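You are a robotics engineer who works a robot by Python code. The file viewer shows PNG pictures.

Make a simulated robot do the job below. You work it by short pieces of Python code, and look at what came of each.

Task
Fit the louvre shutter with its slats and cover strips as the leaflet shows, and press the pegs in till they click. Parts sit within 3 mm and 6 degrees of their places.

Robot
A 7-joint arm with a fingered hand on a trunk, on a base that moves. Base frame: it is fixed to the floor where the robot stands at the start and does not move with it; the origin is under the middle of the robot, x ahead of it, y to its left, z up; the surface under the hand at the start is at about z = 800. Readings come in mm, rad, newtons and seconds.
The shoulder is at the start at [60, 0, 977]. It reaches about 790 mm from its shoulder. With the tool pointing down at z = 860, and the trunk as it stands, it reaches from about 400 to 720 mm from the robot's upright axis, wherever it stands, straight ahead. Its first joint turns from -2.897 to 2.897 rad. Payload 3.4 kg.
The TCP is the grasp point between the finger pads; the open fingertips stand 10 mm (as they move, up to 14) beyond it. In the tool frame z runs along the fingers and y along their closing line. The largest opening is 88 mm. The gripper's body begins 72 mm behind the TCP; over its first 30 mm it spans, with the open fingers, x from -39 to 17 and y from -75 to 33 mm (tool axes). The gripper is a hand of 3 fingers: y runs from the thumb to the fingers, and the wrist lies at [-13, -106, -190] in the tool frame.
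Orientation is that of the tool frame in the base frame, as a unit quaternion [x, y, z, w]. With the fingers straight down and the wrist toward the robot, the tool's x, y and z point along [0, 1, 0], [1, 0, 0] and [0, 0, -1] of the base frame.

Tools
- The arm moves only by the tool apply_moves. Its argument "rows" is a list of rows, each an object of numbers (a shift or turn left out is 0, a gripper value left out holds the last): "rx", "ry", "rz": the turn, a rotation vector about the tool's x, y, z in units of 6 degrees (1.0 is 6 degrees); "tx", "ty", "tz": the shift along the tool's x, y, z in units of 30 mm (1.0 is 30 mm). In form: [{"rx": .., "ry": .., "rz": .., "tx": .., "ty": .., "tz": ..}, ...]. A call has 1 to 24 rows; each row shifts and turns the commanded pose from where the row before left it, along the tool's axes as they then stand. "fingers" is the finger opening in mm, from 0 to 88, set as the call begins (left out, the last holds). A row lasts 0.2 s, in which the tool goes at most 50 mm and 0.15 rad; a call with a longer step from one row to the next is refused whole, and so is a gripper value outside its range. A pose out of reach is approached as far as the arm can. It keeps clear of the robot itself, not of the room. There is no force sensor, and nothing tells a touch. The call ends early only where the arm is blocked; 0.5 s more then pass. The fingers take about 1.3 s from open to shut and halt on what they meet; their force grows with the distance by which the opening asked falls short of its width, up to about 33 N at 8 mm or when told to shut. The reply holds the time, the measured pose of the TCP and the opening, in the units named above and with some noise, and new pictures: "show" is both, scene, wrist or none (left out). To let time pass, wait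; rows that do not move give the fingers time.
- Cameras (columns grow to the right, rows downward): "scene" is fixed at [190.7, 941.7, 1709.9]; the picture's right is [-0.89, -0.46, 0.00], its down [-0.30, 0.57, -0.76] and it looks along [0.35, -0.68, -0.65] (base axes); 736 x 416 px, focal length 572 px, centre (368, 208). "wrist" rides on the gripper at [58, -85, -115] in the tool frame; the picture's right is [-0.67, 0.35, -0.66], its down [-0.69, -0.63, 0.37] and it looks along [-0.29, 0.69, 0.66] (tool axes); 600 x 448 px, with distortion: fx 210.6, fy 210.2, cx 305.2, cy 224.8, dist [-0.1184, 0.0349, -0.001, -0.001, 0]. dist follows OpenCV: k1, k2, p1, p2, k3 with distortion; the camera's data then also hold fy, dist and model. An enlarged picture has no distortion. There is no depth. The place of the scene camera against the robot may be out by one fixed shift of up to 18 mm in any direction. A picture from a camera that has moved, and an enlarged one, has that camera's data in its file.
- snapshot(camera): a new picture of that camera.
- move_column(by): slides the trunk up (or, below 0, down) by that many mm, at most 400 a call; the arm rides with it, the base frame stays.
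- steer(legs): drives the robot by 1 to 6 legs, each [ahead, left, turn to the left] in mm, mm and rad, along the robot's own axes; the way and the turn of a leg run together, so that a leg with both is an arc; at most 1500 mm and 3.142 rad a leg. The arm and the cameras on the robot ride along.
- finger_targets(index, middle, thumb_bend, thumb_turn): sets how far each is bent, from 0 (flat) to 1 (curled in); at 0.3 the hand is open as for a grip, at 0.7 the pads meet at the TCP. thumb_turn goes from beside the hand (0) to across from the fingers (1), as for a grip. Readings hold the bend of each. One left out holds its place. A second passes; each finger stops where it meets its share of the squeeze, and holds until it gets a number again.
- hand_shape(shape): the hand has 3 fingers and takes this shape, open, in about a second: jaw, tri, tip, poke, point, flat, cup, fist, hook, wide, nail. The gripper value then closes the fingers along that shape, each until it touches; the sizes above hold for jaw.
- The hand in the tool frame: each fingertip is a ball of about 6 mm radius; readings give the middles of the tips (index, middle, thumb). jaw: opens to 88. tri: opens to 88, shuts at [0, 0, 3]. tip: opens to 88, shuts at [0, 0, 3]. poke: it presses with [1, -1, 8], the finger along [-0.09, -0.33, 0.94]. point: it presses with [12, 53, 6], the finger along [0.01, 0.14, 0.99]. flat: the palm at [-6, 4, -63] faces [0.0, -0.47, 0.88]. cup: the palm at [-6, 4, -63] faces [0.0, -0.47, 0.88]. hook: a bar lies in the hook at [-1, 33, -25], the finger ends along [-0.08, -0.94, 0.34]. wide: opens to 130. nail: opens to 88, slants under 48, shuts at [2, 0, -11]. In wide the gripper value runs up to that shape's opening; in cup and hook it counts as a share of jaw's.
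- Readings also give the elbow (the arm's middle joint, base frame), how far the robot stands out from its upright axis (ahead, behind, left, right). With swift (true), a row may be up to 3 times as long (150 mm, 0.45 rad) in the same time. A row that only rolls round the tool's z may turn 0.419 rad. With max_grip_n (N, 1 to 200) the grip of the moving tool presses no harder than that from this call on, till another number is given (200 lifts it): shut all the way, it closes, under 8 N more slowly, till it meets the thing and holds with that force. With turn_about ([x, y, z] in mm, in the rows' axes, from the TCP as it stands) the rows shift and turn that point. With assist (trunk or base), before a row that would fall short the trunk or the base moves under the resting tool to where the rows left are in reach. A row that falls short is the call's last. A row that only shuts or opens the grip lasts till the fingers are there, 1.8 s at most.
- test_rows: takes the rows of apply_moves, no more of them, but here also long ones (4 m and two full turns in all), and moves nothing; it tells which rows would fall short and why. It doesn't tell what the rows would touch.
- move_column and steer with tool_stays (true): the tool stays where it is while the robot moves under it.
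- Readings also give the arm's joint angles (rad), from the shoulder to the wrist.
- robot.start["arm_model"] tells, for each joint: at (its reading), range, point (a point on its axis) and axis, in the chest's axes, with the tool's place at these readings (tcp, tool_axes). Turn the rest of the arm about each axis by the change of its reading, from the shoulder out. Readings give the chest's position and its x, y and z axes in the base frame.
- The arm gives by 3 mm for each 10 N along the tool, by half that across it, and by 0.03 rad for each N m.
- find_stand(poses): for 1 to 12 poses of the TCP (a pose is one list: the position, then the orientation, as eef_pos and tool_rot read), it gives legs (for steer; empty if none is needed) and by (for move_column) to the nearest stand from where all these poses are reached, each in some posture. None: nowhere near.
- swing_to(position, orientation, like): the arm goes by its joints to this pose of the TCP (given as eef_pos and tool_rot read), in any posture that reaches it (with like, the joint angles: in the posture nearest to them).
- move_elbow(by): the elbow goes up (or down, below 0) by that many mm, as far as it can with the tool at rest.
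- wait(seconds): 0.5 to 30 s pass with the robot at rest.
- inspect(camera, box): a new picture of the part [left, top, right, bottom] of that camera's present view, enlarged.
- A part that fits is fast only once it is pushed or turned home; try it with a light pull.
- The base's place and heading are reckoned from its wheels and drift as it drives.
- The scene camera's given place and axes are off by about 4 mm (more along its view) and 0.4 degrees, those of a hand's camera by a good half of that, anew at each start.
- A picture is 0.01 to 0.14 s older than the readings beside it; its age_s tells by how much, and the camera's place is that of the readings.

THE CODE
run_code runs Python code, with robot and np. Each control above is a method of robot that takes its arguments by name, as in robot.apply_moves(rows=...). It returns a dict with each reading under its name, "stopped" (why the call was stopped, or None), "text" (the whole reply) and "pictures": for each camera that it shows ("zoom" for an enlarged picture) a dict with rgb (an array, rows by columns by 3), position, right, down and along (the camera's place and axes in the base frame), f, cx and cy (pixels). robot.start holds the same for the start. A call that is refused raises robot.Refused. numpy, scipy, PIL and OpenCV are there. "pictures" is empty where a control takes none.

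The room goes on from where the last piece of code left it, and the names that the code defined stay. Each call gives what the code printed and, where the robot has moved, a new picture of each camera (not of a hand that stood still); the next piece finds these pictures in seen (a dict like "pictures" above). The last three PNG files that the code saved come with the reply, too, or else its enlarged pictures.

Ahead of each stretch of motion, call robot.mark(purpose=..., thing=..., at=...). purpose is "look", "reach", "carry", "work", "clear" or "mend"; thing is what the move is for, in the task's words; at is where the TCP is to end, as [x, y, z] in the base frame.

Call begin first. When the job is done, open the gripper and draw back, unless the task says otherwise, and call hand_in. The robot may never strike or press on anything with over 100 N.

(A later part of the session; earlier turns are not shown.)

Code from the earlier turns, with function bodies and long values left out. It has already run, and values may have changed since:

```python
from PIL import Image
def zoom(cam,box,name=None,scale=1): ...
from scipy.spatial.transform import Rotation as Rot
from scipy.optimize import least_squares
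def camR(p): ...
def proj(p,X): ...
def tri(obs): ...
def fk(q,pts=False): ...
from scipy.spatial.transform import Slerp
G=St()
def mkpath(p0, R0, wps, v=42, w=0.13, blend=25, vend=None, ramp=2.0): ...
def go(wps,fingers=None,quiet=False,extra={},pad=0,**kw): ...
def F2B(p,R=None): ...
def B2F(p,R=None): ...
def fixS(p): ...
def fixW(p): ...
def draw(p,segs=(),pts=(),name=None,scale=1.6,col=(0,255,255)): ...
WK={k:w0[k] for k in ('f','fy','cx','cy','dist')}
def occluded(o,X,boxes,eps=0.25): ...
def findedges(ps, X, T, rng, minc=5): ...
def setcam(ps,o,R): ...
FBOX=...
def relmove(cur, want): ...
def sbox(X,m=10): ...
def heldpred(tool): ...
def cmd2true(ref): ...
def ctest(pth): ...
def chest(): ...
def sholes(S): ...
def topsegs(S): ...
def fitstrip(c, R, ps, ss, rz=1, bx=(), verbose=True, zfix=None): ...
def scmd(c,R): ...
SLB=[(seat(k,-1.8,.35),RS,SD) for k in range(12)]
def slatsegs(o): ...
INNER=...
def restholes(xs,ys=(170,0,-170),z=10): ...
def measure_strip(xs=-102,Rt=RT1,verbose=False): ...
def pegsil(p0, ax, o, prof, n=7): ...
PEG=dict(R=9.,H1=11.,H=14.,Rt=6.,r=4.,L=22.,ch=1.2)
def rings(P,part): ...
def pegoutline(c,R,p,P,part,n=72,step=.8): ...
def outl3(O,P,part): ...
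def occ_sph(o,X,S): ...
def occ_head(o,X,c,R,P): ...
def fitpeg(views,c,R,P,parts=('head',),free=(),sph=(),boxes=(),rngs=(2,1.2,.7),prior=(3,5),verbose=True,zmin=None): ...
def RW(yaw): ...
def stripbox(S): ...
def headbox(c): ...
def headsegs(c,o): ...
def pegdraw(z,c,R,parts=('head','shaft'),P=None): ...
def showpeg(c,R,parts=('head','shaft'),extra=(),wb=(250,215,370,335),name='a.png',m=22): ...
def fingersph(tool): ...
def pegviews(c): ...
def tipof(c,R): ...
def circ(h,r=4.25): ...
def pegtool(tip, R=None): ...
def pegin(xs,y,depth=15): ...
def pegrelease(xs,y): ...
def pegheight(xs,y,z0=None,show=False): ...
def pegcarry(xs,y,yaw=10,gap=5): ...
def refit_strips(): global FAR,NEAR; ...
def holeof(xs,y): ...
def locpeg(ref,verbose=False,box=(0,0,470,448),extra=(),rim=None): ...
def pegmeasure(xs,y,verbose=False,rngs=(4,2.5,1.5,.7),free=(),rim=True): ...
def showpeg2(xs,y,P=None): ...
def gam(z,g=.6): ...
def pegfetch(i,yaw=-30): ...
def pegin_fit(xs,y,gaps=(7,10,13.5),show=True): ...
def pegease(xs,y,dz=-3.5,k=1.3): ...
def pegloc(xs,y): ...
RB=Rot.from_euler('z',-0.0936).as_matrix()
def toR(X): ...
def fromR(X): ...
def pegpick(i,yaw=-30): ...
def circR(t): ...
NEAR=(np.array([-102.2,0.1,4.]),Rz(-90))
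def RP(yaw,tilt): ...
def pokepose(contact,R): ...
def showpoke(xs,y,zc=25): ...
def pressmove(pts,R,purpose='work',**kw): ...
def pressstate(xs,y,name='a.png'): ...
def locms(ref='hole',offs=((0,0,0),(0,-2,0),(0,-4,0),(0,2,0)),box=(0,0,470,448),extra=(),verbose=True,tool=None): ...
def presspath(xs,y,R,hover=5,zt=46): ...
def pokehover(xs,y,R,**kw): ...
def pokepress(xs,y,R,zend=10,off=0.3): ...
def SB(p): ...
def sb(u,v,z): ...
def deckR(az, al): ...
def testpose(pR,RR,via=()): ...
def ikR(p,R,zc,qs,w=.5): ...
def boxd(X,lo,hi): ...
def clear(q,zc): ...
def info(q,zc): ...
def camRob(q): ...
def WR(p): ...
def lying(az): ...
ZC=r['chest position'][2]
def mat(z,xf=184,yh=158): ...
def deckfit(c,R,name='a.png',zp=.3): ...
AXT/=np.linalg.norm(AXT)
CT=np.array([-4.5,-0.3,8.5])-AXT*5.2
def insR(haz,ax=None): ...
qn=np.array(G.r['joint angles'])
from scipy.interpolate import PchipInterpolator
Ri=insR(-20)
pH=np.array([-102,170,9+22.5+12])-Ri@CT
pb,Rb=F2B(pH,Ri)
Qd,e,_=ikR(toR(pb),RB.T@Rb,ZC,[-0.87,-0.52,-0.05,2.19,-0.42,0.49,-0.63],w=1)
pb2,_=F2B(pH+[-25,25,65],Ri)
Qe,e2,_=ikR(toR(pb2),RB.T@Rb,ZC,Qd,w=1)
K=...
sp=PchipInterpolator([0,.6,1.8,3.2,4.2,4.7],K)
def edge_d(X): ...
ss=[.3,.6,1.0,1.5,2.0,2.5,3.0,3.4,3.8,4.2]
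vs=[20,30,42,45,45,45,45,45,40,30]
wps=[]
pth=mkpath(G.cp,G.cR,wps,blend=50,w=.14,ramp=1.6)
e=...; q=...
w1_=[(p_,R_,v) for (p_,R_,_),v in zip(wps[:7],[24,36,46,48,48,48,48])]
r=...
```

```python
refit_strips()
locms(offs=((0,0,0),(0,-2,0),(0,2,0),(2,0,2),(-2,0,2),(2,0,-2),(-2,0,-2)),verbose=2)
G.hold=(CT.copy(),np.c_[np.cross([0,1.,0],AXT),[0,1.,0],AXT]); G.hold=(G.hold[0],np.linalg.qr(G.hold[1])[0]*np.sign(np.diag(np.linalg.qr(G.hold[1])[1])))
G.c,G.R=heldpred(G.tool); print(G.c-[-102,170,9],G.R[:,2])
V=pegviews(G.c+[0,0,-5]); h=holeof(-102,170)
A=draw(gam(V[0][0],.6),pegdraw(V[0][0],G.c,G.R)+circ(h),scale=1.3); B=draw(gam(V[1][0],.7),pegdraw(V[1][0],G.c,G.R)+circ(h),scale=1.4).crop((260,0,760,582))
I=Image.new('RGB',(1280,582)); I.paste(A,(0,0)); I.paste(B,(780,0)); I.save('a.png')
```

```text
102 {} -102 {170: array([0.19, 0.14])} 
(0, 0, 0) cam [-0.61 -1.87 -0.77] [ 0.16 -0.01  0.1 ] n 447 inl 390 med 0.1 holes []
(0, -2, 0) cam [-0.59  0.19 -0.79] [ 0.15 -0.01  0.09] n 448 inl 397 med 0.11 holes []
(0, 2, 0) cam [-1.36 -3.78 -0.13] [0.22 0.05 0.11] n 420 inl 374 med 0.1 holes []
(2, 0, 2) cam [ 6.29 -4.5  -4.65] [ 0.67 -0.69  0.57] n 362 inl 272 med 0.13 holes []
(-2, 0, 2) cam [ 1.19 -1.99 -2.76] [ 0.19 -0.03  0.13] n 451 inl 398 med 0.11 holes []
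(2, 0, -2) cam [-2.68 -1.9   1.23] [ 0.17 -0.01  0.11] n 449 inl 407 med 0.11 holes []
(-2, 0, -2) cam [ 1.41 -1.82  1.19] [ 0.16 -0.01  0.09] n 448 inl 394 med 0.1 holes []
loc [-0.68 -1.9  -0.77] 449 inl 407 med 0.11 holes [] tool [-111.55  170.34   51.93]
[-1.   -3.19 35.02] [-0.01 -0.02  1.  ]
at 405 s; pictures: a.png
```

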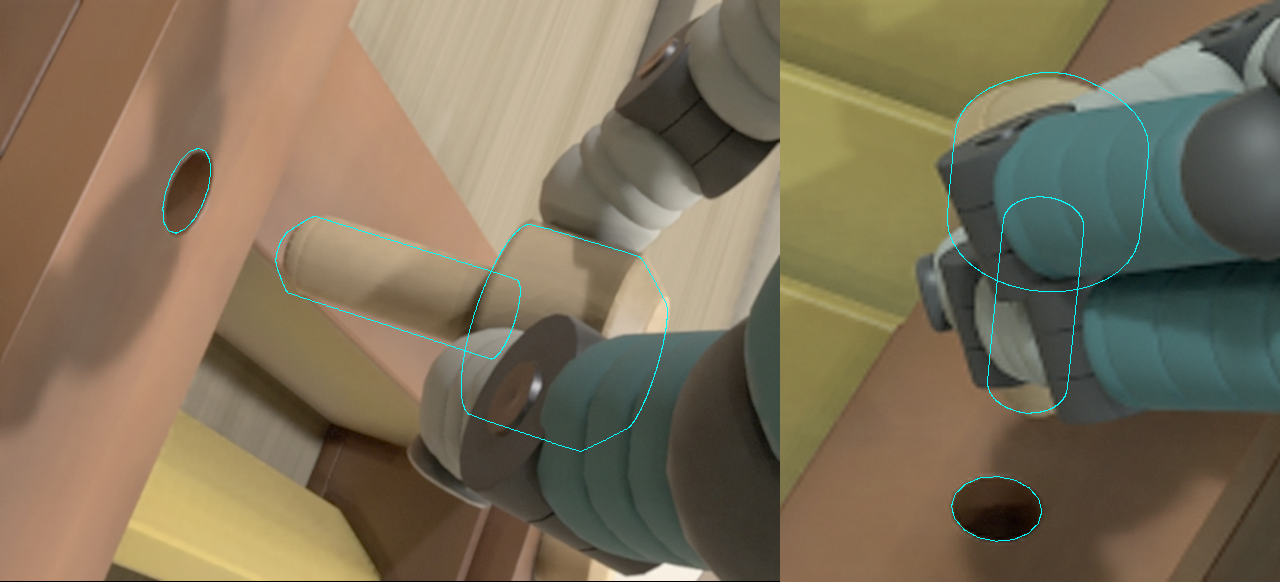

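```python
def fitpeg2(views,c,R,masks,rngs=(2,1.2,.7,.5),prior=(3,3)):
    P=PEG; c=np.array(c,float); x=np.zeros(5)
    def un(x): return c+x[:3],R@Rot.from_rotvec([x[3],x[4],0]).as_matrix()
    for rng in rngs:
        cc,RR=un(x); D=[]
        for ps,mk in zip(views,masks):
            o=np.array(ps[0]['position'])
            for part in ('head','shaft'):
                O=pegoutline(cc,RR,ps[0],P,part); X,T=outl3(O,P,part); Xw=X@RR.T+cc; v=mk(ps[0],Xw,part)&(Xw[:,2]>9.6)
                if part=='shaft': v&=~occ_head(o,Xw,cc,RR,P)
                if not v.any(): continue
                E=findedges(ps,Xw[v],(T@RR.T)[v],rng,minc=5)
                if len(E): D.append((o,camR(ps[0]),O[v][E[:,0].astype(int)],E,part))
        def f(x,sep=False):
            cc,RR=un(x); out=[]
            for o,Rc,O,E,part in D:
                q=(outl3(O,P,part)[0]@RR.T+cc-o)@Rc; out.append(((q[:,:2]/q[:,2:]-E[:,1:3])*E[:,3:5]).sum(1)*q[:,2])
            return out if sep else np.concatenate(out+[x[:3]/prior[0]*.15,x[3:5]/np.radians(prior[1])*.15])
        x=least_squares(f,x,loss='cauchy',f_scale=max(rng*.2,.12),x_scale=[1,1,1,.05,.05]).x
    G.pinl=[(d[4],len(r),int(np.sum(abs(r)<.25))) for d,r in zip(D,f(x,True))]; return un(x)
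def woodmask(p,Xw,part):
    # keep outline points that have peg-coloured pixels just inside
    uv=proj(p,Xw); cen=proj(p,Xw.mean(0)); n=cen-uv; n/=np.linalg.norm(n,axis=1)[:,None]; sc=p['f']/np.linalg.norm(Xw[0]-p['position'])
    q=np.clip(np.round(uv+n*sc*1.2).astype(int),0,[p['rgb'].shape[1]-1,p['rgb'].shape[0]-1]); rgb=p['rgb'][q[:,1],q[:,0]].astype(float)+1
    return (rgb[:,0]/rgb[:,2]>1.25)&(rgb[:,1]/rgb[:,0]>.7)&(rgb[:,1]/rgb[:,0]<.98)&(rgb[:,2]/rgb[:,1]>.55)
def tipmeasure(name='a.png',loc=True):
    if loc: locms(offs=((-.6,-1.9,-.8),(0,0,0)),extra=[(G.c-G.R[:,2]*11,G.R,(9,9,24)),(G.c+[0,0,6],G.R,(20,20,16))])
    c,R=heldpred(G.tool); V=pegviews(c+[0,0,-5]); h=holeof(-102,170)
    sph=[s for i,s in enumerate(fingersph(G.tool)) if not 5<=i<10]
    wm=lambda p,X,part: ~occ_sph(np.array(p['position']),X,sph)
    c,R=fitpeg2(V,c,R,[wm,woodmask]); G.c,G.R=c,R; G.hold=(G.tool[1].T@(c-G.tool[0]),G.tool[1].T@R)
    print('tip-hole',tipof(c,R)-h,'head',c-[-102,170,9],'tilt',np.degrees(R[:2,2]),'hold',G.hold[0],G.hold[1][:,2],G.pinl)
    A=draw(gam(V[0][0],.6),pegdraw(V[0][0],c,R)+circ(h),scale=1.3); B=draw(gam(V[1][0],.7),pegdraw(V[1][0],c,R)+circ(h),scale=1.4).crop((260,0,760,582))
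    I=Image.new('RGB',(1280,582)); I.paste(A,(0,0)); I.paste(B,(780,0)); I.save(name)
tipmeasure()
```

```text
loc [-0.54 -1.67 -0.78] 421 inl 394 med 0.1 holes [] tool [-111.4   170.45   51.84]
tip-hole [ 0.52 -2.14 12.47] head [-0.7  -2.53 34.92] tilt [-3.58 -1.37] hold [-0.73  0.18 12.11] [-0.68 -0.02 -0.73] [('head', 30, 22), ('shaft', 80, 76), ('head', 32, 28), ('shaft', 25, 16)]
at 405 s; pictures: a.png
```

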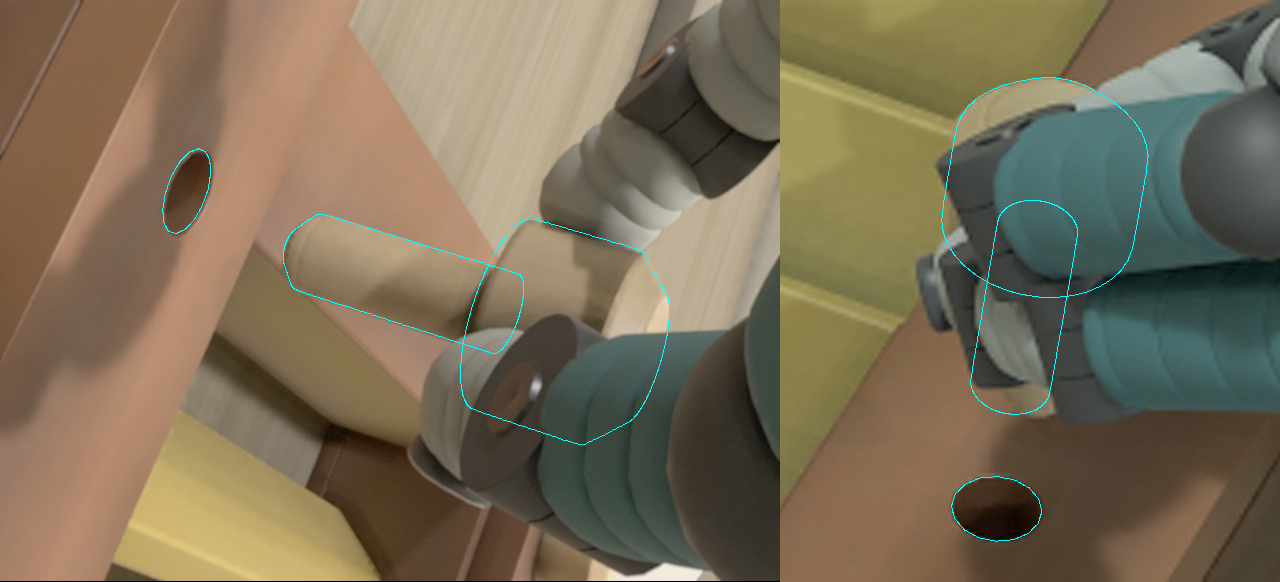

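```python
ax=np.array([-.705,0,-.709]); G.hold=(np.array([-0.8,0.1,12.1]),np.c_[np.cross([0,1.,0],ax),[0,1.,0],ax]/np.linalg.norm(ax))
Rn=insR(8,ax/np.linalg.norm(ax)); h=holeof(-102,170); pn=h+[0,0,5.5]-Rn@(G.hold[0]-G.hold[1][:,2]*PEG['L'])
a=relmove(G.tool,(pn,Rn)); print(ikR(toR(a[0]),RB.T@a[1],ZC,G.r['joint angles'],w=2)[::2])
mid=relmove(G.tool,(h+[0,0,10]-insR(-6,ax)@(G.hold[0]-G.hold[1][:,2]*PEG['L']),insR(-6,ax/np.linalg.norm(ax))))
wps=[(*mid,8),(*a,6)]; ctest(mkpath(G.cp,G.cR,wps,w=.1))
```

```text
(array([-1.47, -0.72, -0.78,  2.11, -0.17,  0.65, -1.4 ]), array([[  60.4 ,   -0.3 ,  623.9 ],
       [  60.52,   -0.34,  777.4 ],
       [  55.41,  -51.56,  836.19],
       [  69.51, -155.24,  989.28],
       [ 148.73,  -93.42, 1020.53],
       [ 292.38,   61.4 , 1022.37],
       [ 321.19,  111.31,  982.67]]))
every row is in reach
fingertips at the last pose, as now bent (base frame): [[476.0, 163.0, 877.0], [449.0, 145.0, 918.0], [478.0, 139.0, 877.0]]
at 405 s; pictures: scene, wrist
```

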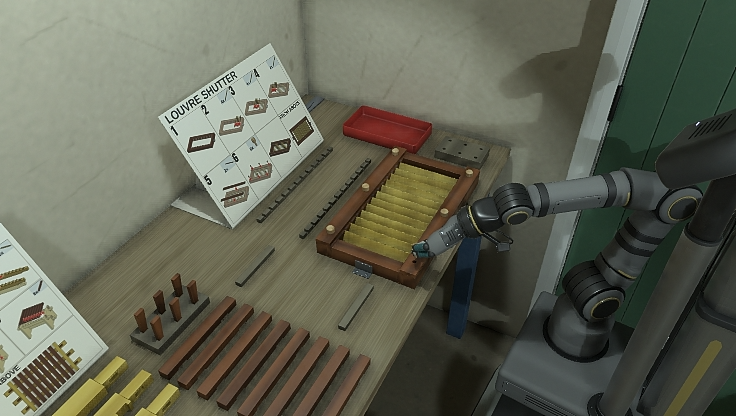

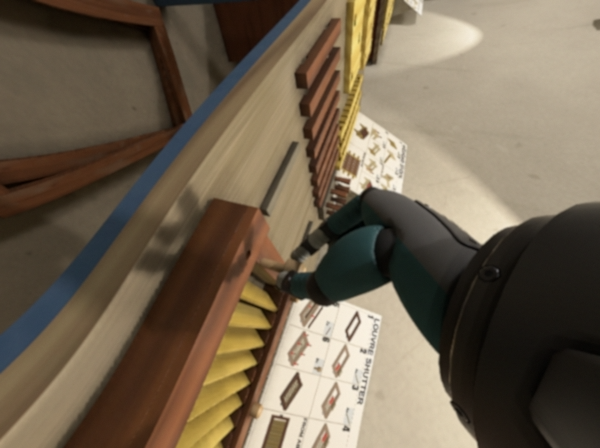

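```python
robot.mark(purpose='carry',thing='peg',at=a[0].tolist())
r=go(wps,w=.1,ramp=1.5,blend=4,pad=1); print(r['fingertips'],r['elbow'])
G.c,G.R=heldpred(cmd2true('hole')); tipmeasure()
```

```text
8 rows t 406.8 stop None pos [475.5 151.3 879.6] err [ 0.41 -0.5   0.97] rot err(deg) [0.01 0.03 0.03] w 8.4 q [-1.4  -0.67 -0.76  2.1  -0.05  0.65 -1.51]
[[-0.5, 11.8, 4.1], [-7.6, -2.8, -46.0], [0.9, -12.5, 3.2]] [114.7, -152.3, 996.5]
loc [ 0.89 -1.08 -0.54] 351 inl 329 med 0.09 holes [] tool [-109.66  168.51   44.87]
tip-hole [ 0.88 -0.22  5.7 ] head [ 1.01 -0.6  28.2 ] tilt [-0.16 -1.33] hold [-0.81 -0.27 11.58] [-0.7  -0.02 -0.72] [('head', 29, 25), ('shaft', 80, 75), ('head', 66, 60), ('shaft', 39, 27)]
at 407 s; pictures: scene, wrist, a.png
```

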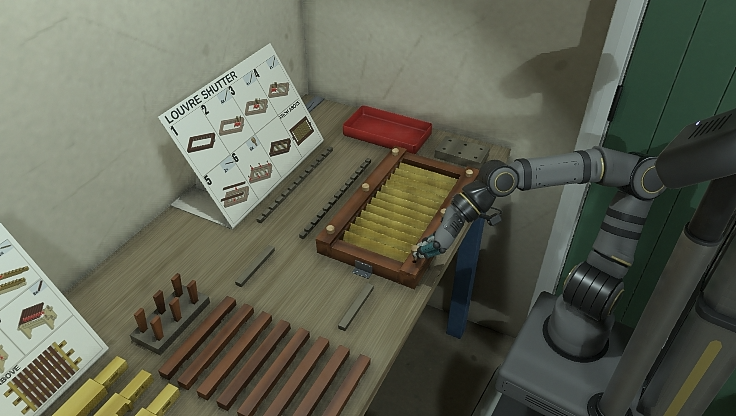

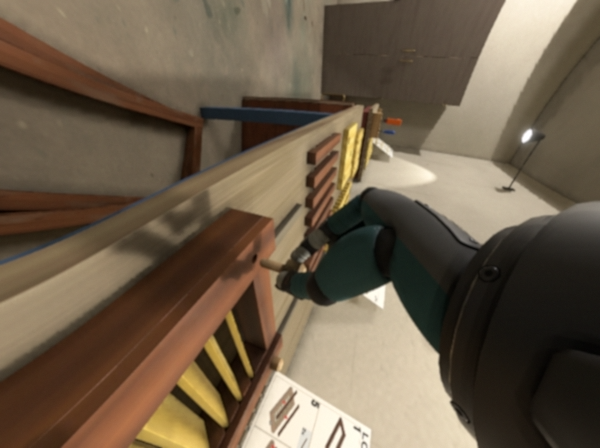

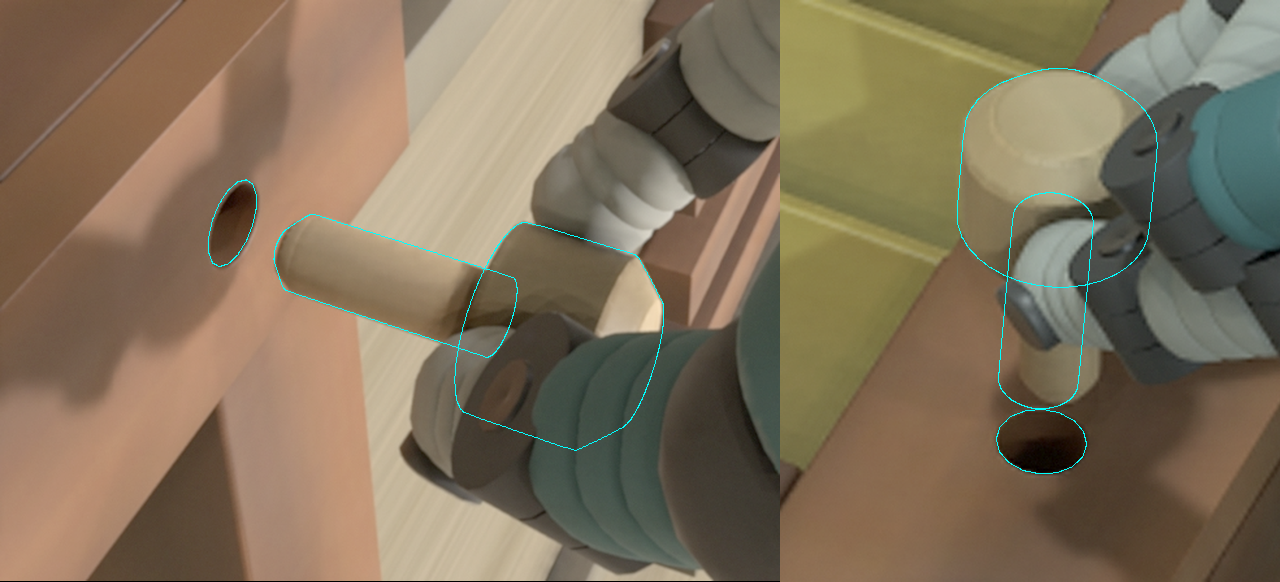

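```python
def leanguess(deg):
    ray_=G.c-np.array(G.ps[0]['position']); ray_[2]=0; ray_/=np.linalg.norm(ray_)
    Rl=Rot.from_rotvec(np.cross([0,0,1.],ray_)*np.radians(deg)).as_matrix()@G.R; hc=G.c+G.R[:,2]*8; c=hc-Rl[:,2]*8
    G.hold=(G.tool[1].T@(c-G.tool[0]),G.tool[1].T@Rl)
leanguess(4.5); tipmeasure(loc=False)
```

```text
tip-hole [-0.62 -1.73  6.64] head [ 0.4  -0.15 29.08] tilt [2.1  3.67] hold [-1.03  0.26 10.57] [-0.73  0.06 -0.68] [('head', 17, 6), ('shaft', 80, 54), ('head', 66, 63), ('shaft', 44, 34)]
at 407 s; pictures: a.png
```

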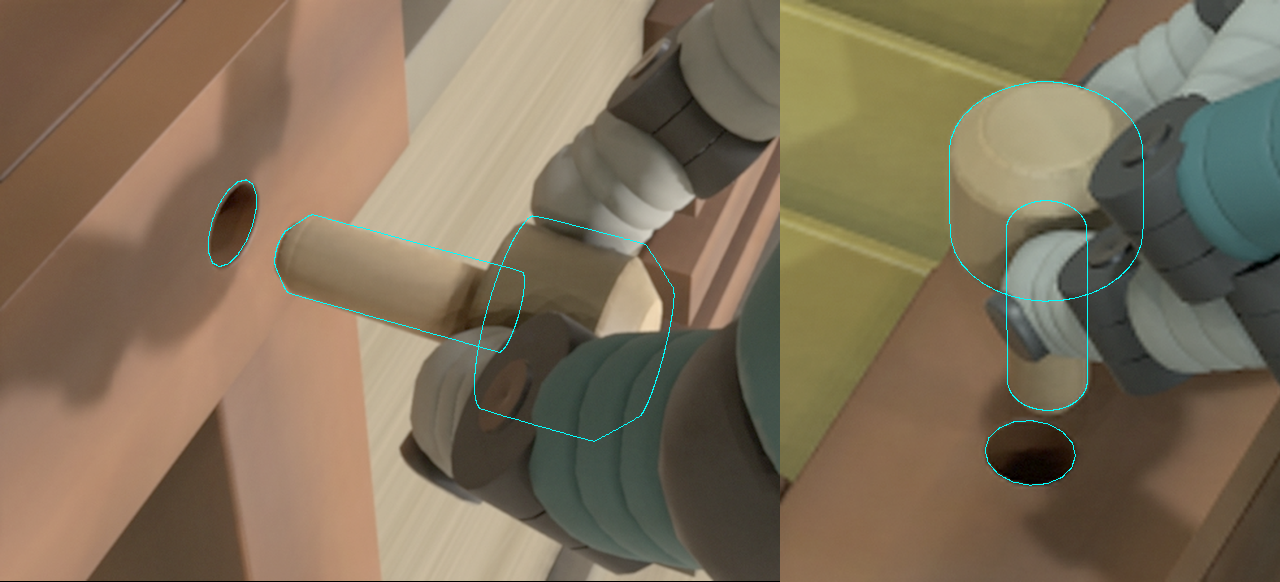

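```python
V=pegviews(G.c+[0,0,-5]); h=holeof(-102,170); sph=[s for i,s in enumerate(fingersph(G.tool)) if not 5<=i<10]
wm=lambda p,X,part: ~occ_sph(np.array(p['position']),X,sph); best=None
for dz in (0,-.8,-1.5):
  for tx,ty in ((2,3.6),(4,2),(3.5,0.5),(5,1)):
    R=Rot.from_rotvec(np.radians([-ty,tx,0])).as_matrix(); tip=h+[-.7,-1.5,6.6+dz]; c=tip+R[:,2]*22.5
    c,R=fitpeg2(V,c,R,[wm,woodmask],rngs=(1.5,1,.7,.5),prior=(3,5)); q=sum(t[2] for t in G.pinl)
    print(dz,tx,ty,tipof(c,R)-h,np.degrees(R[:2,2]),q,G.pinl)
    if best is None or q>best[0]: best=(q,c,R)
_,c,R=best; G.c,G.R=c,R; G.hold=(G.tool[1].T@(c-G.tool[0]),G.tool[1].T@R)
A=draw(gam(V[0][0],.6),pegdraw(V[0][0],c,R)+circ(h),scale=1.3); B=draw(gam(V[1][0],.7),pegdraw(V[1][0],c,R)+circ(h),scale=1.4).crop((260,0,760,582))
I=Image.new('RGB',(1280,582)); I.paste(A,(0,0)); I.paste(B,(780,0)); I.save('a.png')
```

```text
0 2 3.6 [-0.62 -1.76  6.66] [2.08 3.79] 158 [('head', 17, 6), ('shaft', 81, 56), ('head', 66, 62), ('shaft', 45, 34)]
0 4 2 [-0.62 -1.74  6.65] [2.08 3.73] 157 [('head', 17, 7), ('shaft', 81, 55), ('head', 66, 61), ('shaft', 45, 34)]
0 3.5 0.5 [-0.61 -1.76  6.66] [2.07 3.78] 160 [('head', 16, 8), ('shaft', 81, 55), ('head', 66, 63), ('shaft', 45, 34)]
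0 5 1 [-0.61 -1.75  6.66] [2.06 3.76] 159 [('head', 17, 8), ('shaft', 81, 55), ('head', 66, 62), ('shaft', 45, 34)]
-0.8 2 3.6 [-0.58 -2.07  5.73] [2.63 2.61] 152 [('head', 31, 27), ('shaft', 58, 28), ('head', 66, 62), ('shaft', 46, 35)]
-0.8 4 2 [-0.6  -1.75  6.66] [2.02 3.77] 159 [('head', 16, 6), ('shaft', 81, 56), ('head', 66, 63), ('shaft', 45, 34)]
-0.8 3.5 0.5 [-0.55 -2.06  5.73] [2.58 2.61] 153 [('head', 31, 27), ('shaft', 58, 27), ('head', 67, 64), ('shaft', 46, 35)]
-0.8 5 1 [-0.54 -2.04  5.73] [2.55 2.57] 155 [('head', 31, 28), ('shaft', 57, 29), ('head', 67, 64), ('shaft', 46, 34)]
-1.5 2 3.6 [-0.54 -2.08  5.72] [2.55 2.62] 150 [('head', 31, 27), ('shaft', 59, 24), ('head', 66, 62), ('shaft', 46, 37)]
-1.5 4 2 [-0.56 -2.08  5.73] [2.59 2.64] 153 [('head', 31, 27), ('shaft', 58, 27), ('head', 67, 64), ('shaft', 46, 35)]
-1.5 3.5 0.5 [-0.53 -2.06  5.72] [2.54 2.6 ] 152 [('head', 31, 27), ('shaft', 59, 27), ('head', 67, 63), ('shaft', 46, 35)]
-1.5 5 1 [-0.55 -2.06  5.73] [2.58 2.61] 152 [('head', 31, 26), ('shaft', 58, 28), ('head', 67, 63), ('shaft', 46, 35)]
at 407 s; pictures: a.png
```

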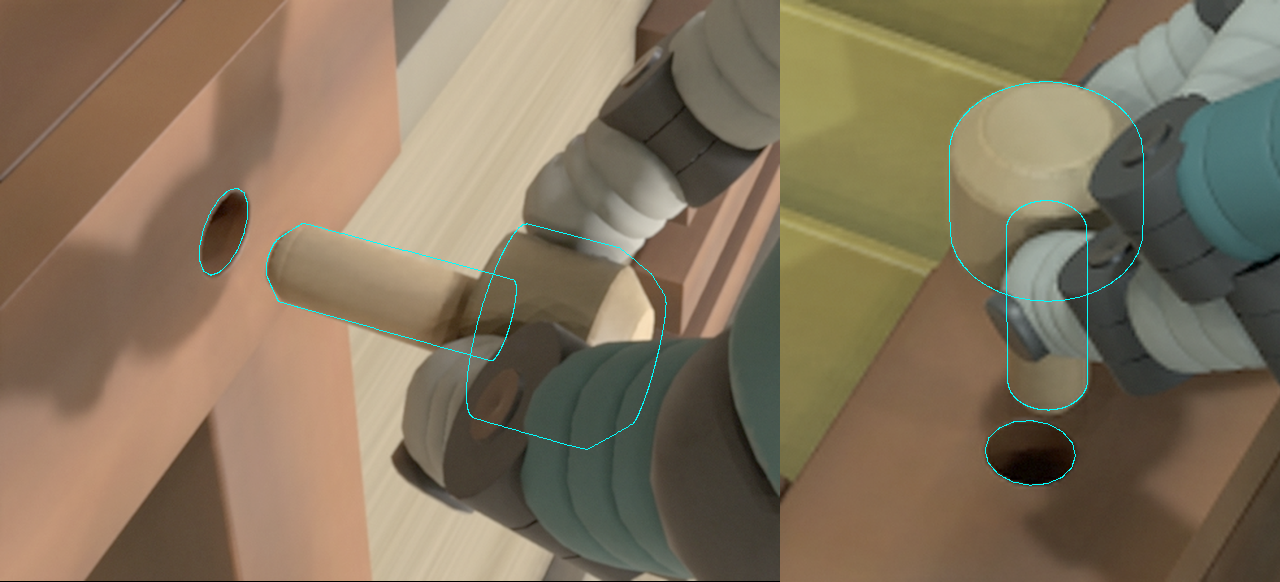

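```python
R=Rot.from_rotvec(np.radians([-3.0,2.4,0])).as_matrix(); c=h+[-.58,-1.9,6.3]+R[:,2]*22.5; G.c,G.R=c,R; G.hold=(G.tool[1].T@(c-G.tool[0]),G.tool[1].T@R)
def pegtool(tip,k=.95):
    ax=G.R[:,2]; kk=np.cross(ax,[0,0,1.]); Rt=Rot.from_rotvec(kk*k).as_matrix()@G.tool[1]
    return np.array(tip,float)-Rt@(G.hold[0]-G.hold[1][:,2]*PEG['L']),Rt
a=relmove(G.tool,pegtool(h+[0,0,1.8])); robot.mark(purpose='carry',thing='peg',at=a[0].tolist())
r=go([(*a,3)],w=.03,ramp=1,pad=1); print(r['fingertips'])
G.c,G.R=heldpred(cmd2true('hole')); tipmeasure()
```

```text
5 rows t 407.9 stop None pos [474.4 152.2 875.2] err [-0.1  -0.05  1.41] rot err(deg) [-0.12  0.14 -0.16] w 9.5 q [-1.39 -0.72 -0.77  2.17 -0.05  0.56 -1.53]
[[-0.5, 11.8, 4.1], [-7.6, -2.8, -46.0], [-1.0, -13.3, 3.4]]
loc [ 0.82 -1.61  0.14] 337 inl 297 med 0.09 holes [] tool [-110.27  169.1    40.42]
tip-hole [ 0.42 -1.61  2.52] head [ 0.36 -0.07 24.98] tilt [-0.65  3.56] hold [-1.17 -0.61 10.72] [-0.73  0.11 -0.68] [('head', 39, 21), ('shaft', 81, 63), ('head', 61, 56), ('shaft', 45, 41)]
at 408 s; pictures: scene, wrist, a.png
```

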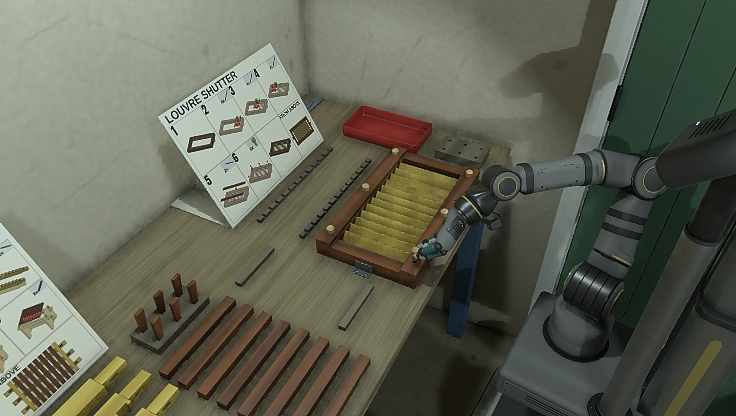

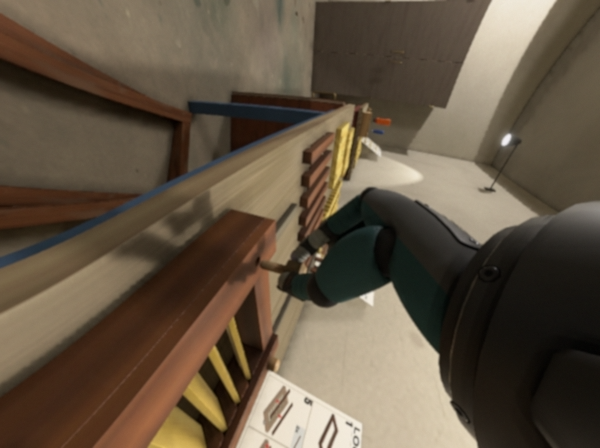

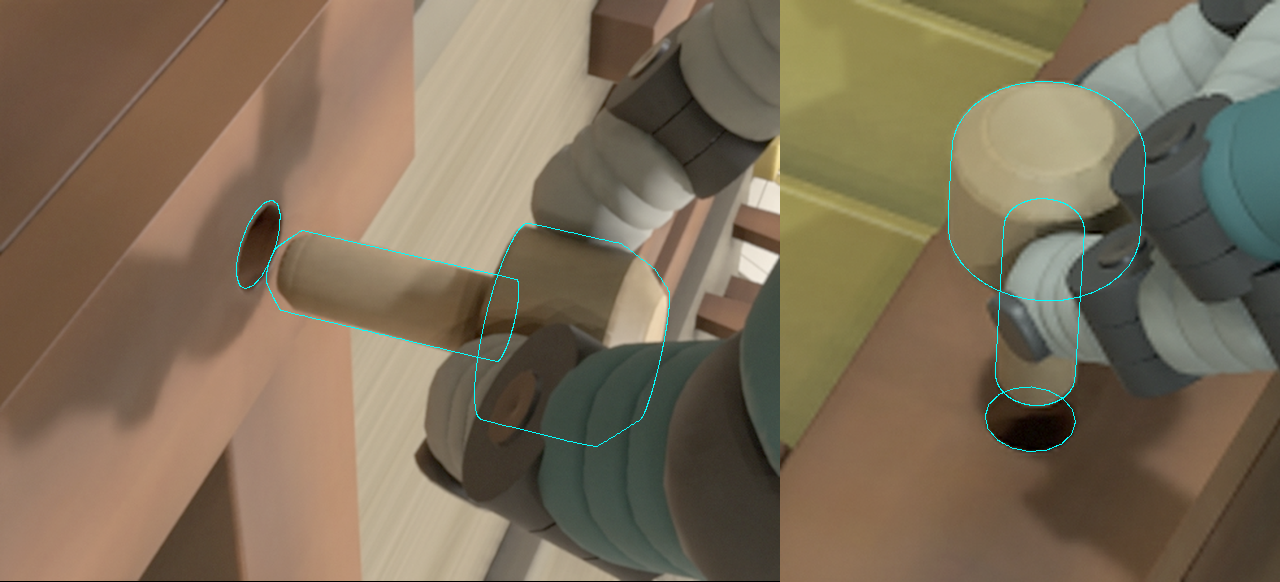

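```python
wp=[(h+[0,0,1.0],2),(h+[0,0,-3.5],2.5),(h+[0,0,-8.5],3)]
wps=[(*relmove(G.tool,pegtool(t,.85)),v) for t,v in wp]
robot.mark(purpose='carry',thing='peg',at=wps[-1][0].tolist())
r=go(wps,blend=.4,ramp=1,w=0.03); print(r['fingertips'])
G.c,G.R=heldpred(cmd2true('hole')); tipmeasure()
```

```text
7 rows t 409.8 stop None pos [473.  151.8 864.1] err [-1.35 -0.53  1.26] rot err(deg) [-0.03  0.02 -0.15] w 0.5 q [-1.41 -0.76 -0.81  2.23 -0.03  0.51 -1.55]
[[0.5, 6.5, 3.4], [-7.6, -3.2, -41.2], [0.2, -8.5, 2.6]]
loc [ 1.35 -2.43 -1.91] 337 inl 303 med 0.08 holes [] tool [-111.13  168.77   29.35]
tip-hole [-9.74 -8.09 -6.78] head [-0.92 -1.95 13.11] tilt [21.98 15.28] hold [-0.3  -2.52 10.67] [-0.91  0.3  -0.28] [('head', 6, 5), ('shaft', 20, 11), ('head', 35, 24)]
at 410 s; pictures: scene, wrist, a.png
```

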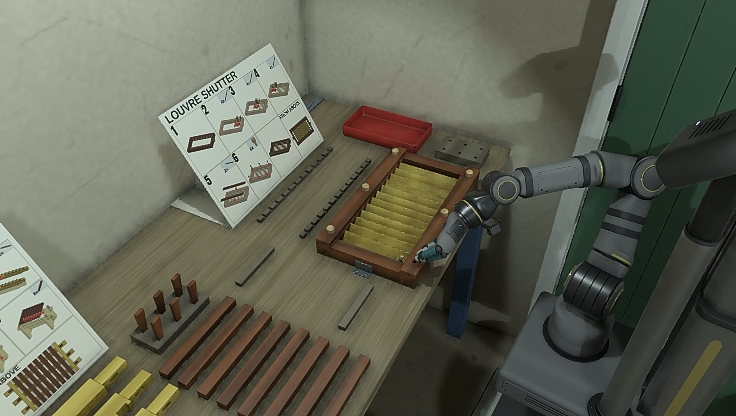

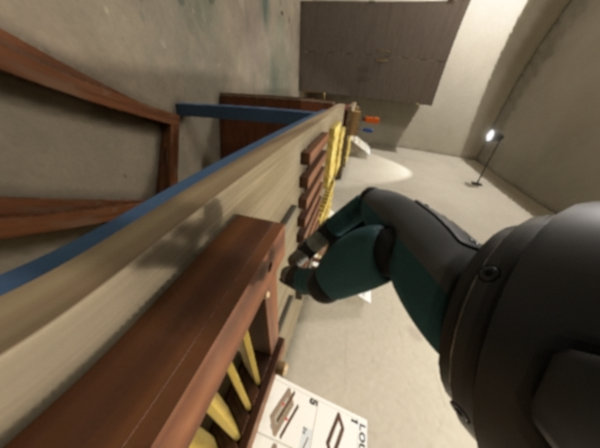

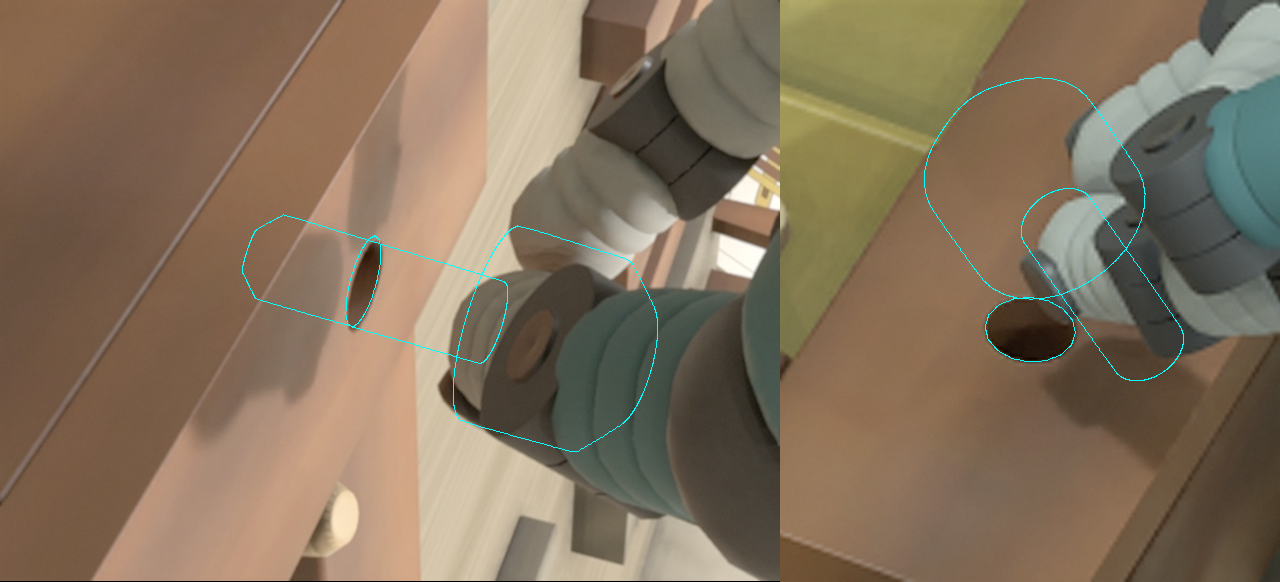

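```python
z=zoom('scene',[372,232,432,280],'a.png',1.4)
z=zoom('wrist',[235,265,305,325],'b.png',1.2)
```

```text
at 410 s; pictures: a.png, b.png
```

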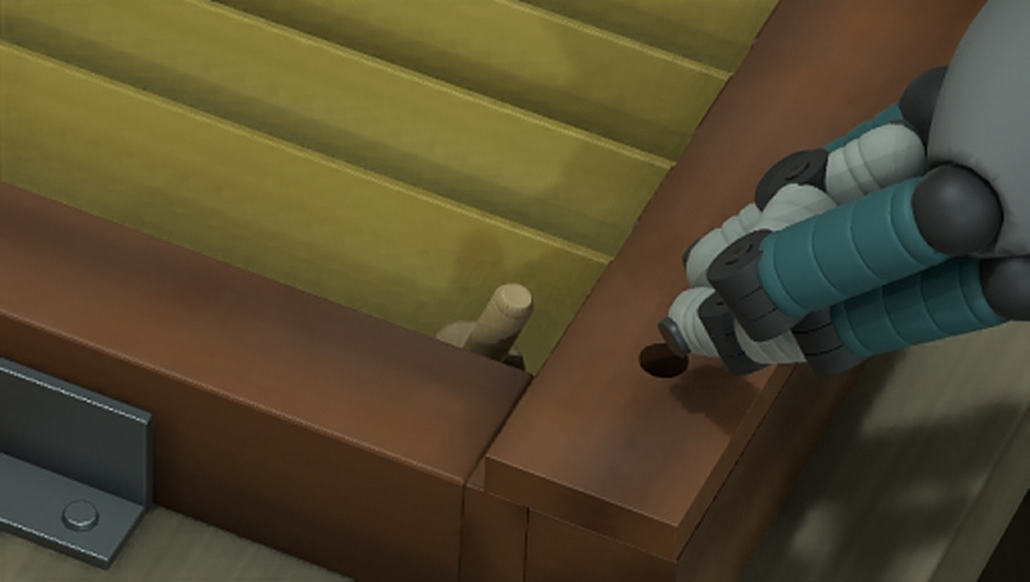

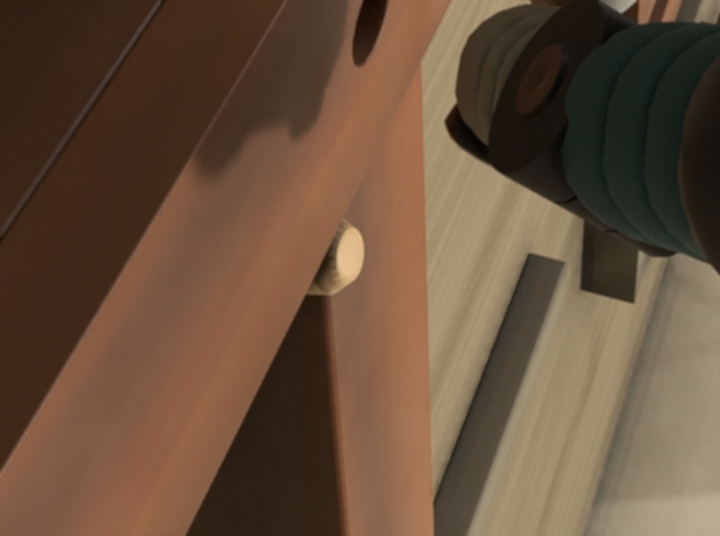

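```python
zs=fixS(zoom('scene',[386,244,418,270])); zw_=[fixW(zoom('wrist',[235,265,305,325]))]; setcam(zw_,G.ps[0]['position'],camR(G.ps[0]))
zs0=fixS(zoom('scene',[372,232,432,280]))
X,res=tri([(zs0,515/1.4,297/1.4),(zw_[0],349/1.2,252/1.2)]); print('tip end',X,res)
print('FBOX',[(b[0].round(1),b[2]) for b in FBOX]); print('slats',[(b[0].round(1)) for b in SLB]); print(SLB[-1][1],SLB[-1][2]); print(INNER)
k=np.argmax([b[0][1] for b in SLB]); b=SLB[k]; print(k,np.array([b[0]+b[1]@(np.array(b[2])*s) for s in ([1,1,1],[1,1,-1],[1,-1,1],[1,-1,-1],[-1,1,1],[-1,1,-1],[-1,-1,1],[-1,-1,-1])]).round(1))
draw(gam(zs,.6),name='a.png',scale=1.3)
```

```text
tip end [-71.62 166.32   7.28] [np.float64(0.03943807790140824), np.float64(0.03943807790130759)]
FBOX [(array([-106.,    0.,  -17.]), (28, 410, 34)), (array([106.,   0., -17.]), (28, 410, 34)), (array([   0., -190.,  -17.]), (184, 30, 34)), (array([  0., 190., -17.]), (184, 30, 34))]
slats [array([   0. , -148.3,  -16.7]), array([   0. , -121.3,  -16.7]), array([  0. , -94.3, -16.7]), array([  0. , -67.3, -16.7]), array([  0. , -40.3, -16.7]), array([  0. , -13.3, -16.7]), array([  0. ,  13.7, -16.7]), array([  0. ,  40.7, -16.7]), array([  0. ,  67.7, -16.7]), array([  0. ,  94.7, -16.7]), array([  0. , 121.7, -16.7]), array([  0. , 148.7, -16.7])]
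[[ 1.    0.    0.  ]
 [ 0.    0.82 -0.57]
 [ 0.    0.57  0.82]] (182.5, 6, 32)
[((-80, -175, -0.3), (80, -175, -0.3)), ((-80, 175, -0.3), (80, 175, -0.3)), ((-80, 143, 0), (-80, 175, 0)), ((-80, -175, 0), (-80, -166, 0)), ((80, 143, 0), (80, 175, 0)), ((80, -175, 0), (80, -166, 0))]
11 [[ 182.5  135.3   13. ]
 [ 182.5  172.   -39.4]
 [ 182.5  125.4    6.1]
 [ 182.5  162.2  -46.3]
 [-182.5  135.3   13. ]
 [-182.5  172.   -39.4]
 [-182.5  125.4    6.1]
 [-182.5  162.2  -46.3]]
at 410 s; pictures: a.png
```

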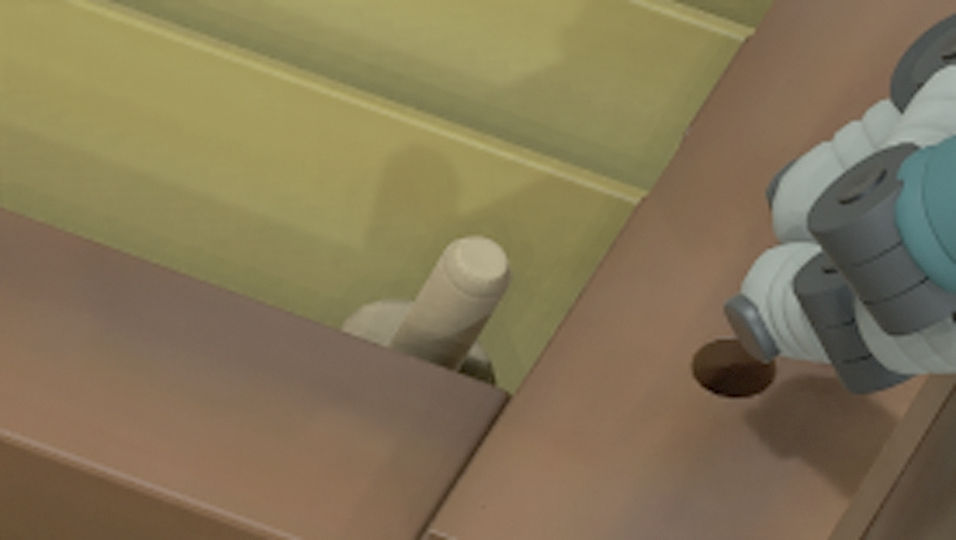

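```python
TIPW=X.copy(); PEG['L']=22.0
OCC=FBOX+[stripbox(NEAR)]
def wedgefit(V,tip,u,masks,prior=(1,8)):
    z=-np.array(u,float)/np.linalg.norm(u); x=np.cross([0,1.,0],z); x/=np.linalg.norm(x); R=np.c_[x,np.cross(z,x),z]; c=tip+z*PEG['L']; P=PEG; xx=np.zeros(5)
    def un(x_):
        Rr=R@Rot.from_rotvec([x_[3],x_[4],0]).as_matrix(); return tip+x_[:3]+Rr[:,2]*P['L'],Rr
    for rng in (2.5,1.5,1,.6):
        cc,RR=un(xx); D=[]
        for ps,mk in zip(V,masks):
            o=np.array(ps[0]['position'])
            for part in ('head','shaft'):
                O=pegoutline(cc,RR,ps[0],P,part); X_,T=outl3(O,P,part); Xw=X_@RR.T+cc; v=mk(ps[0],Xw,part)&~occluded(o,Xw,OCC)
                if part=='shaft': v&=X_[:,2]<-1
                if not v.any(): continue
                E=findedges(ps,Xw[v],(T@RR.T)[v],rng,minc=5)
                if len(E): D.append((o,camR(ps[0]),O[v][E[:,0].astype(int)],E,part))
        def f(x_,sep=False):
            cc,RR=un(x_); out=[]
            for o,Rc,O,E,part in D:
                q=(outl3(O,P,part)[0]@RR.T+cc-o)@Rc; out.append(((q[:,:2]/q[:,2:]-E[:,1:3])*E[:,3:5]).sum(1)*q[:,2])
            return out if sep else np.concatenate(out+[x_[:3]/prior[0]*.15,x_[3:5]/np.radians(prior[1])*.15])
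        xx=least_squares(f,xx,loss='cauchy',f_scale=max(rng*.2,.12),x_scale=[1,1,1,.05,.05]).x
    c,R=un(xx); print('tip',tipof(c,R),'u',-R[:,2],'head underside',c,[(d[4],len(r),int(np.sum(abs(r)<.25))) for d,r in zip(D,f(xx,True))]); return c,R
allv=lambda p,X,part: np.ones(len(X),bool)
cw,Rw=wedgefit([[zs],zw_],TIPW,[-.33,0.05,.94],[allv,allv])
A=draw(gam(zs,.6),pegdraw(zs,cw,Rw),scale=1.3).crop((250,130,700,540)); B=draw(gam(zw_[0],.6),pegdraw(zw_[0],cw,Rw),scale=1).crop((0,20,450,430))
I=Image.new('RGB',(900,410)); I.paste(A,(0,0)); I.paste(B,(450,0)); I.save('a.png')
```

```text
tip [-72.1  166.13   7.85] u [-0.32  0.02  0.95] head underside [-65.01 165.75 -12.97] [('head', 31, 4), ('shaft', 80, 72), ('shaft', 48, 28)]
at 410 s; pictures: a.png
```

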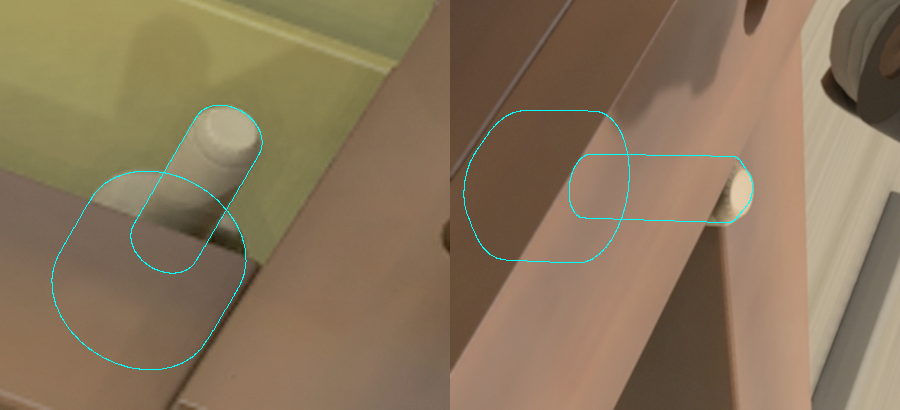

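```python
def wedgepose(tip,u,lat=2.7,zI=6.4,ds=5.3,gam_=20):
    u=np.array(u)/np.linalg.norm(u); yv=np.array([0,1.,0]); yv=yv-u*(yv@u); yv/=np.linalg.norm(yv); e=np.cross(yv,u); rho=np.sqrt(9.25**2-lat**2)
    sI=(zI-tip[2]-lat*e[2]-rho*yv[2])/u[2]; I_=tip+u*sI+e*lat+yv*rho; T_=tip+u*(sI-ds)-e*lat-yv*rho
    y=(I_-T_)/np.linalg.norm(I_-T_); z0=np.array([0,0,-1.])+y*y[2]; z0/=np.linalg.norm(z0); x0=np.cross(y,z0); g=np.radians(gam_)
    z=z0*np.cos(g)+x0*np.sin(g); R=np.c_[np.cross(y,z),y,z]; return (I_+T_)/2,R,I_,T_,sI
TIPW=np.array([-71.9,166.2,7.6]); UW=np.array([-.32,.02,.95])
M,Rg,I_,T_,sI=wedgepose(TIPW,UW); print(M,I_,T_,sI); print(Rg)
BM=np.array([-.6,-.4,4.0]); pg=M-Rg@BM
cur=G.tool; hov=relmove(cur,(pg+[0,0,18],Rg))
half=Slerp([0,1],Rot.from_matrix([G.cR,hov[1]]))(.5).as_matrix()
wps=[(G.cp+[0,0,22],G.cR,12),((G.cp+hov[0])/2+[0,0,24],half,20),(*hov,12)]
pth=mkpath(G.cp,G.cR,wps,blend=10,w=.13,ramp=1.5); q=np.array(G.r['joint angles']); print(len(pth))
for k,(p_,R_) in enumerate(pth):
    q,e,P_=ikR(toR(p_),RB.T@R_,ZC,q,w=2)
    if k%2==0 or k==len(pth)-1:
        pf,Rf=B2F(p_,R_); print(k,q,e,'elbow',fromR(P_[3]).round(),'cam',(pf+Rf@[58,-85,-115]).round(),'thenar',(pf+Rf@[10,-75,-72]).round())
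ctest(pth)
```

```text
[-70.42 166.11   3.19] [-68.65 175.01   6.4 ] [-72.19 157.21  -0.01] -1.999643944686843
[[-0.94  0.18 -0.27]
 [ 0.07  0.92  0.37]
 [ 0.32  0.33 -0.89]]
12
0 [-1.41 -0.76 -0.8   2.22 -0.03  0.51 -1.55] 0.0 elbow [ 113. -173.  982.] cam [-221.   68.   60.] thenar [-159.   86.   67.]
2 [-1.47 -0.71 -0.85  2.08  0.03  0.65 -1.5 ] 0.0 elbow [ 125. -164.  990.] cam [-213.   67.   87.] thenar [-151.   85.   87.]
4 [-1.64 -0.63 -1.05  1.9   0.14  0.84 -1.43] 0.0 elbow [ 155. -150.  998.] cam [-194.   65.  108.] thenar [-132.   82.   93.]
6 [-1.86 -0.59 -1.3   1.73  0.23  1.02 -1.33] 0.0 elbow [ 189. -139.  998.] cam [-169.   61.  120.] thenar [-113.   80.   92.]
8 [-2.11 -0.65 -1.54  1.58  0.25  1.16 -1.19] 0.0 elbow [ 228. -136.  985.] cam [-142.   57.  122.] thenar [-94.  76.  82.]
10 [-2.3  -0.75 -1.7   1.44  0.25  1.28 -1.04] 0.0 elbow [ 264. -135.  965.] cam [-113.   52.  118.] thenar [-76.  74.  69.]
11 [-2.33 -0.77 -1.72  1.42  0.26  1.3  -1.02] 0.0 elbow [ 270. -135.  960.] cam [-108.   51.  117.] thenar [-73.  73.  66.]
every row is in reach
fingertips at the last pose, as now bent (base frame): [[514.0, 156.0, 859.0], [533.0, 130.0, 893.0], [513.0, 142.0, 855.0]]
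at 410 s; pictures: scene, wrist
```

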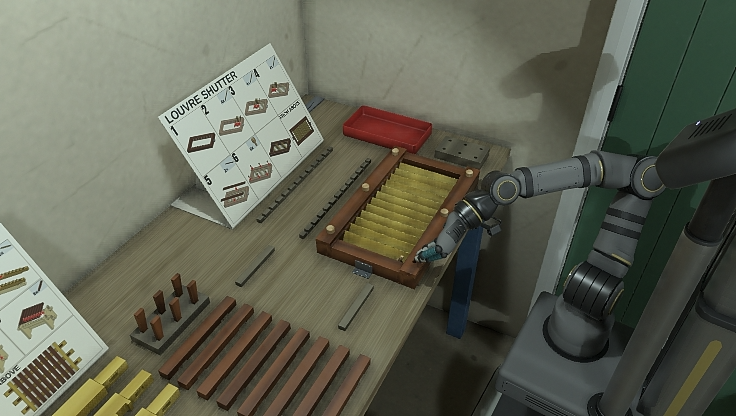

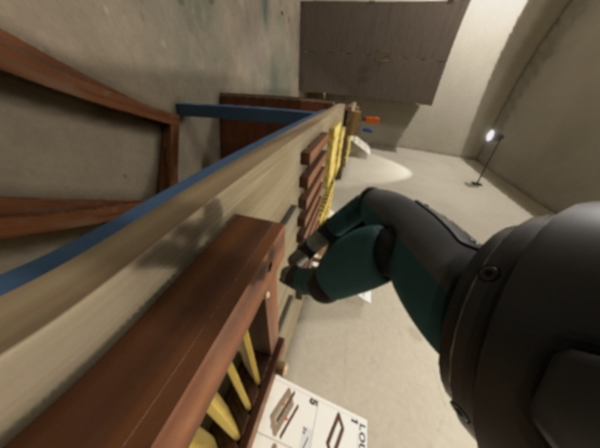

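```python
robot.mark(purpose='mend',thing='peg',at=hov[0].tolist())
r=go(wps,fingers=14,blend=10,w=.13,ramp=1.5,pad=1); print(r['fingertips'],r['bend'],r['elbow'])
def wedgeview(name='a.png',fit=True):
    global cw,Rw
    locms(offs=((.5,-1.9,-.8),(0,0,0),(0,-3.5,0)),extra=[(cw+Rw[:,2]*(-5),Rw,(18,18,36))])
    uv=proj(dict(WK,position=G.ps[0]['position'],right=G.ps[0]['right'],down=G.ps[0]['down'],along=G.ps[0]['along']),(TIPW+G.tool[0])/2-[0,0,4]).astype(int)
    w=[fixW(zoom('wrist',[int(uv[0])-50,int(uv[1])-38,int(uv[0])+50,int(uv[1])+38]))]; setcam(w,G.ps[0]['position'],camR(G.ps[0]))
    s=[fixS(zoom('scene',sbox(TIPW+np.array([[0,0,42],[0,0,-26],[22,0,0],[-22,0,0]]),2)))]
    sph=[x for i,x in enumerate(fingersph(G.tool)) if not 5<=i<10]; m=lambda p,X,part: ~occ_sph(np.array(p['position']),X,sph)
    if fit: cw,Rw=wedgefit([s,w],tipof(cw,Rw),-Rw[:,2],[m,m])
    tips=[(G.tool[0]+G.tool[1]@(np.array(G.r['fingertips'][i])+[-.8,0,1.2]),5.5) for i in (0,2)]; print('tips F',[t[0].round(1) for t in tips])
    A=draw(gam(w[0],.7),pegdraw(w[0],cw,Rw),pts=tips,scale=1.3); B=draw(gam(s[0],.7),pegdraw(s[0],cw,Rw),pts=tips,scale=1.4).crop((240,0,800,582))
    I=Image.new('RGB',(1340,582)); I.paste(A,(0,0)); I.paste(B,(780,0)); I.save(name); G.V=(w[0],s[0])
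wedgeview()
```

```text
13 rows t 413.1 stop None pos [514.3 148.1 858.5] err [-1.36 -0.37 -0.05] rot err(deg) [-0.1  -0.08 -0.01] w 11.1 q [-2.32 -0.75 -1.74  1.42  0.28  1.3  -1.03]
[[0.1, 13.6, 3.9], [-8.0, -2.7, -39.1], [-0.1, -14.5, 2.8]] [0.63, 0.93, 0.65, 1.0] [266.3, -132.6, 964.8]
loc [ 0.5  -3.17 -2.2 ] 253 inl 220 med 0.08 holes [] tool [-70.66 165.46  24.58]
tip [-72.41 166.91   8.42] u [-0.33  0.04  0.94] head underside [-65.16 166.05 -12.34] [('head', 32, 11), ('shaft', 61, 61), ('head', 53, 35), ('shaft', 7, 7)]
tips F [array([-68.9, 179.9,  24.5]), array([-73.6, 153.5,  15.8])]
at 413 s; pictures: scene, wrist, a.png
```

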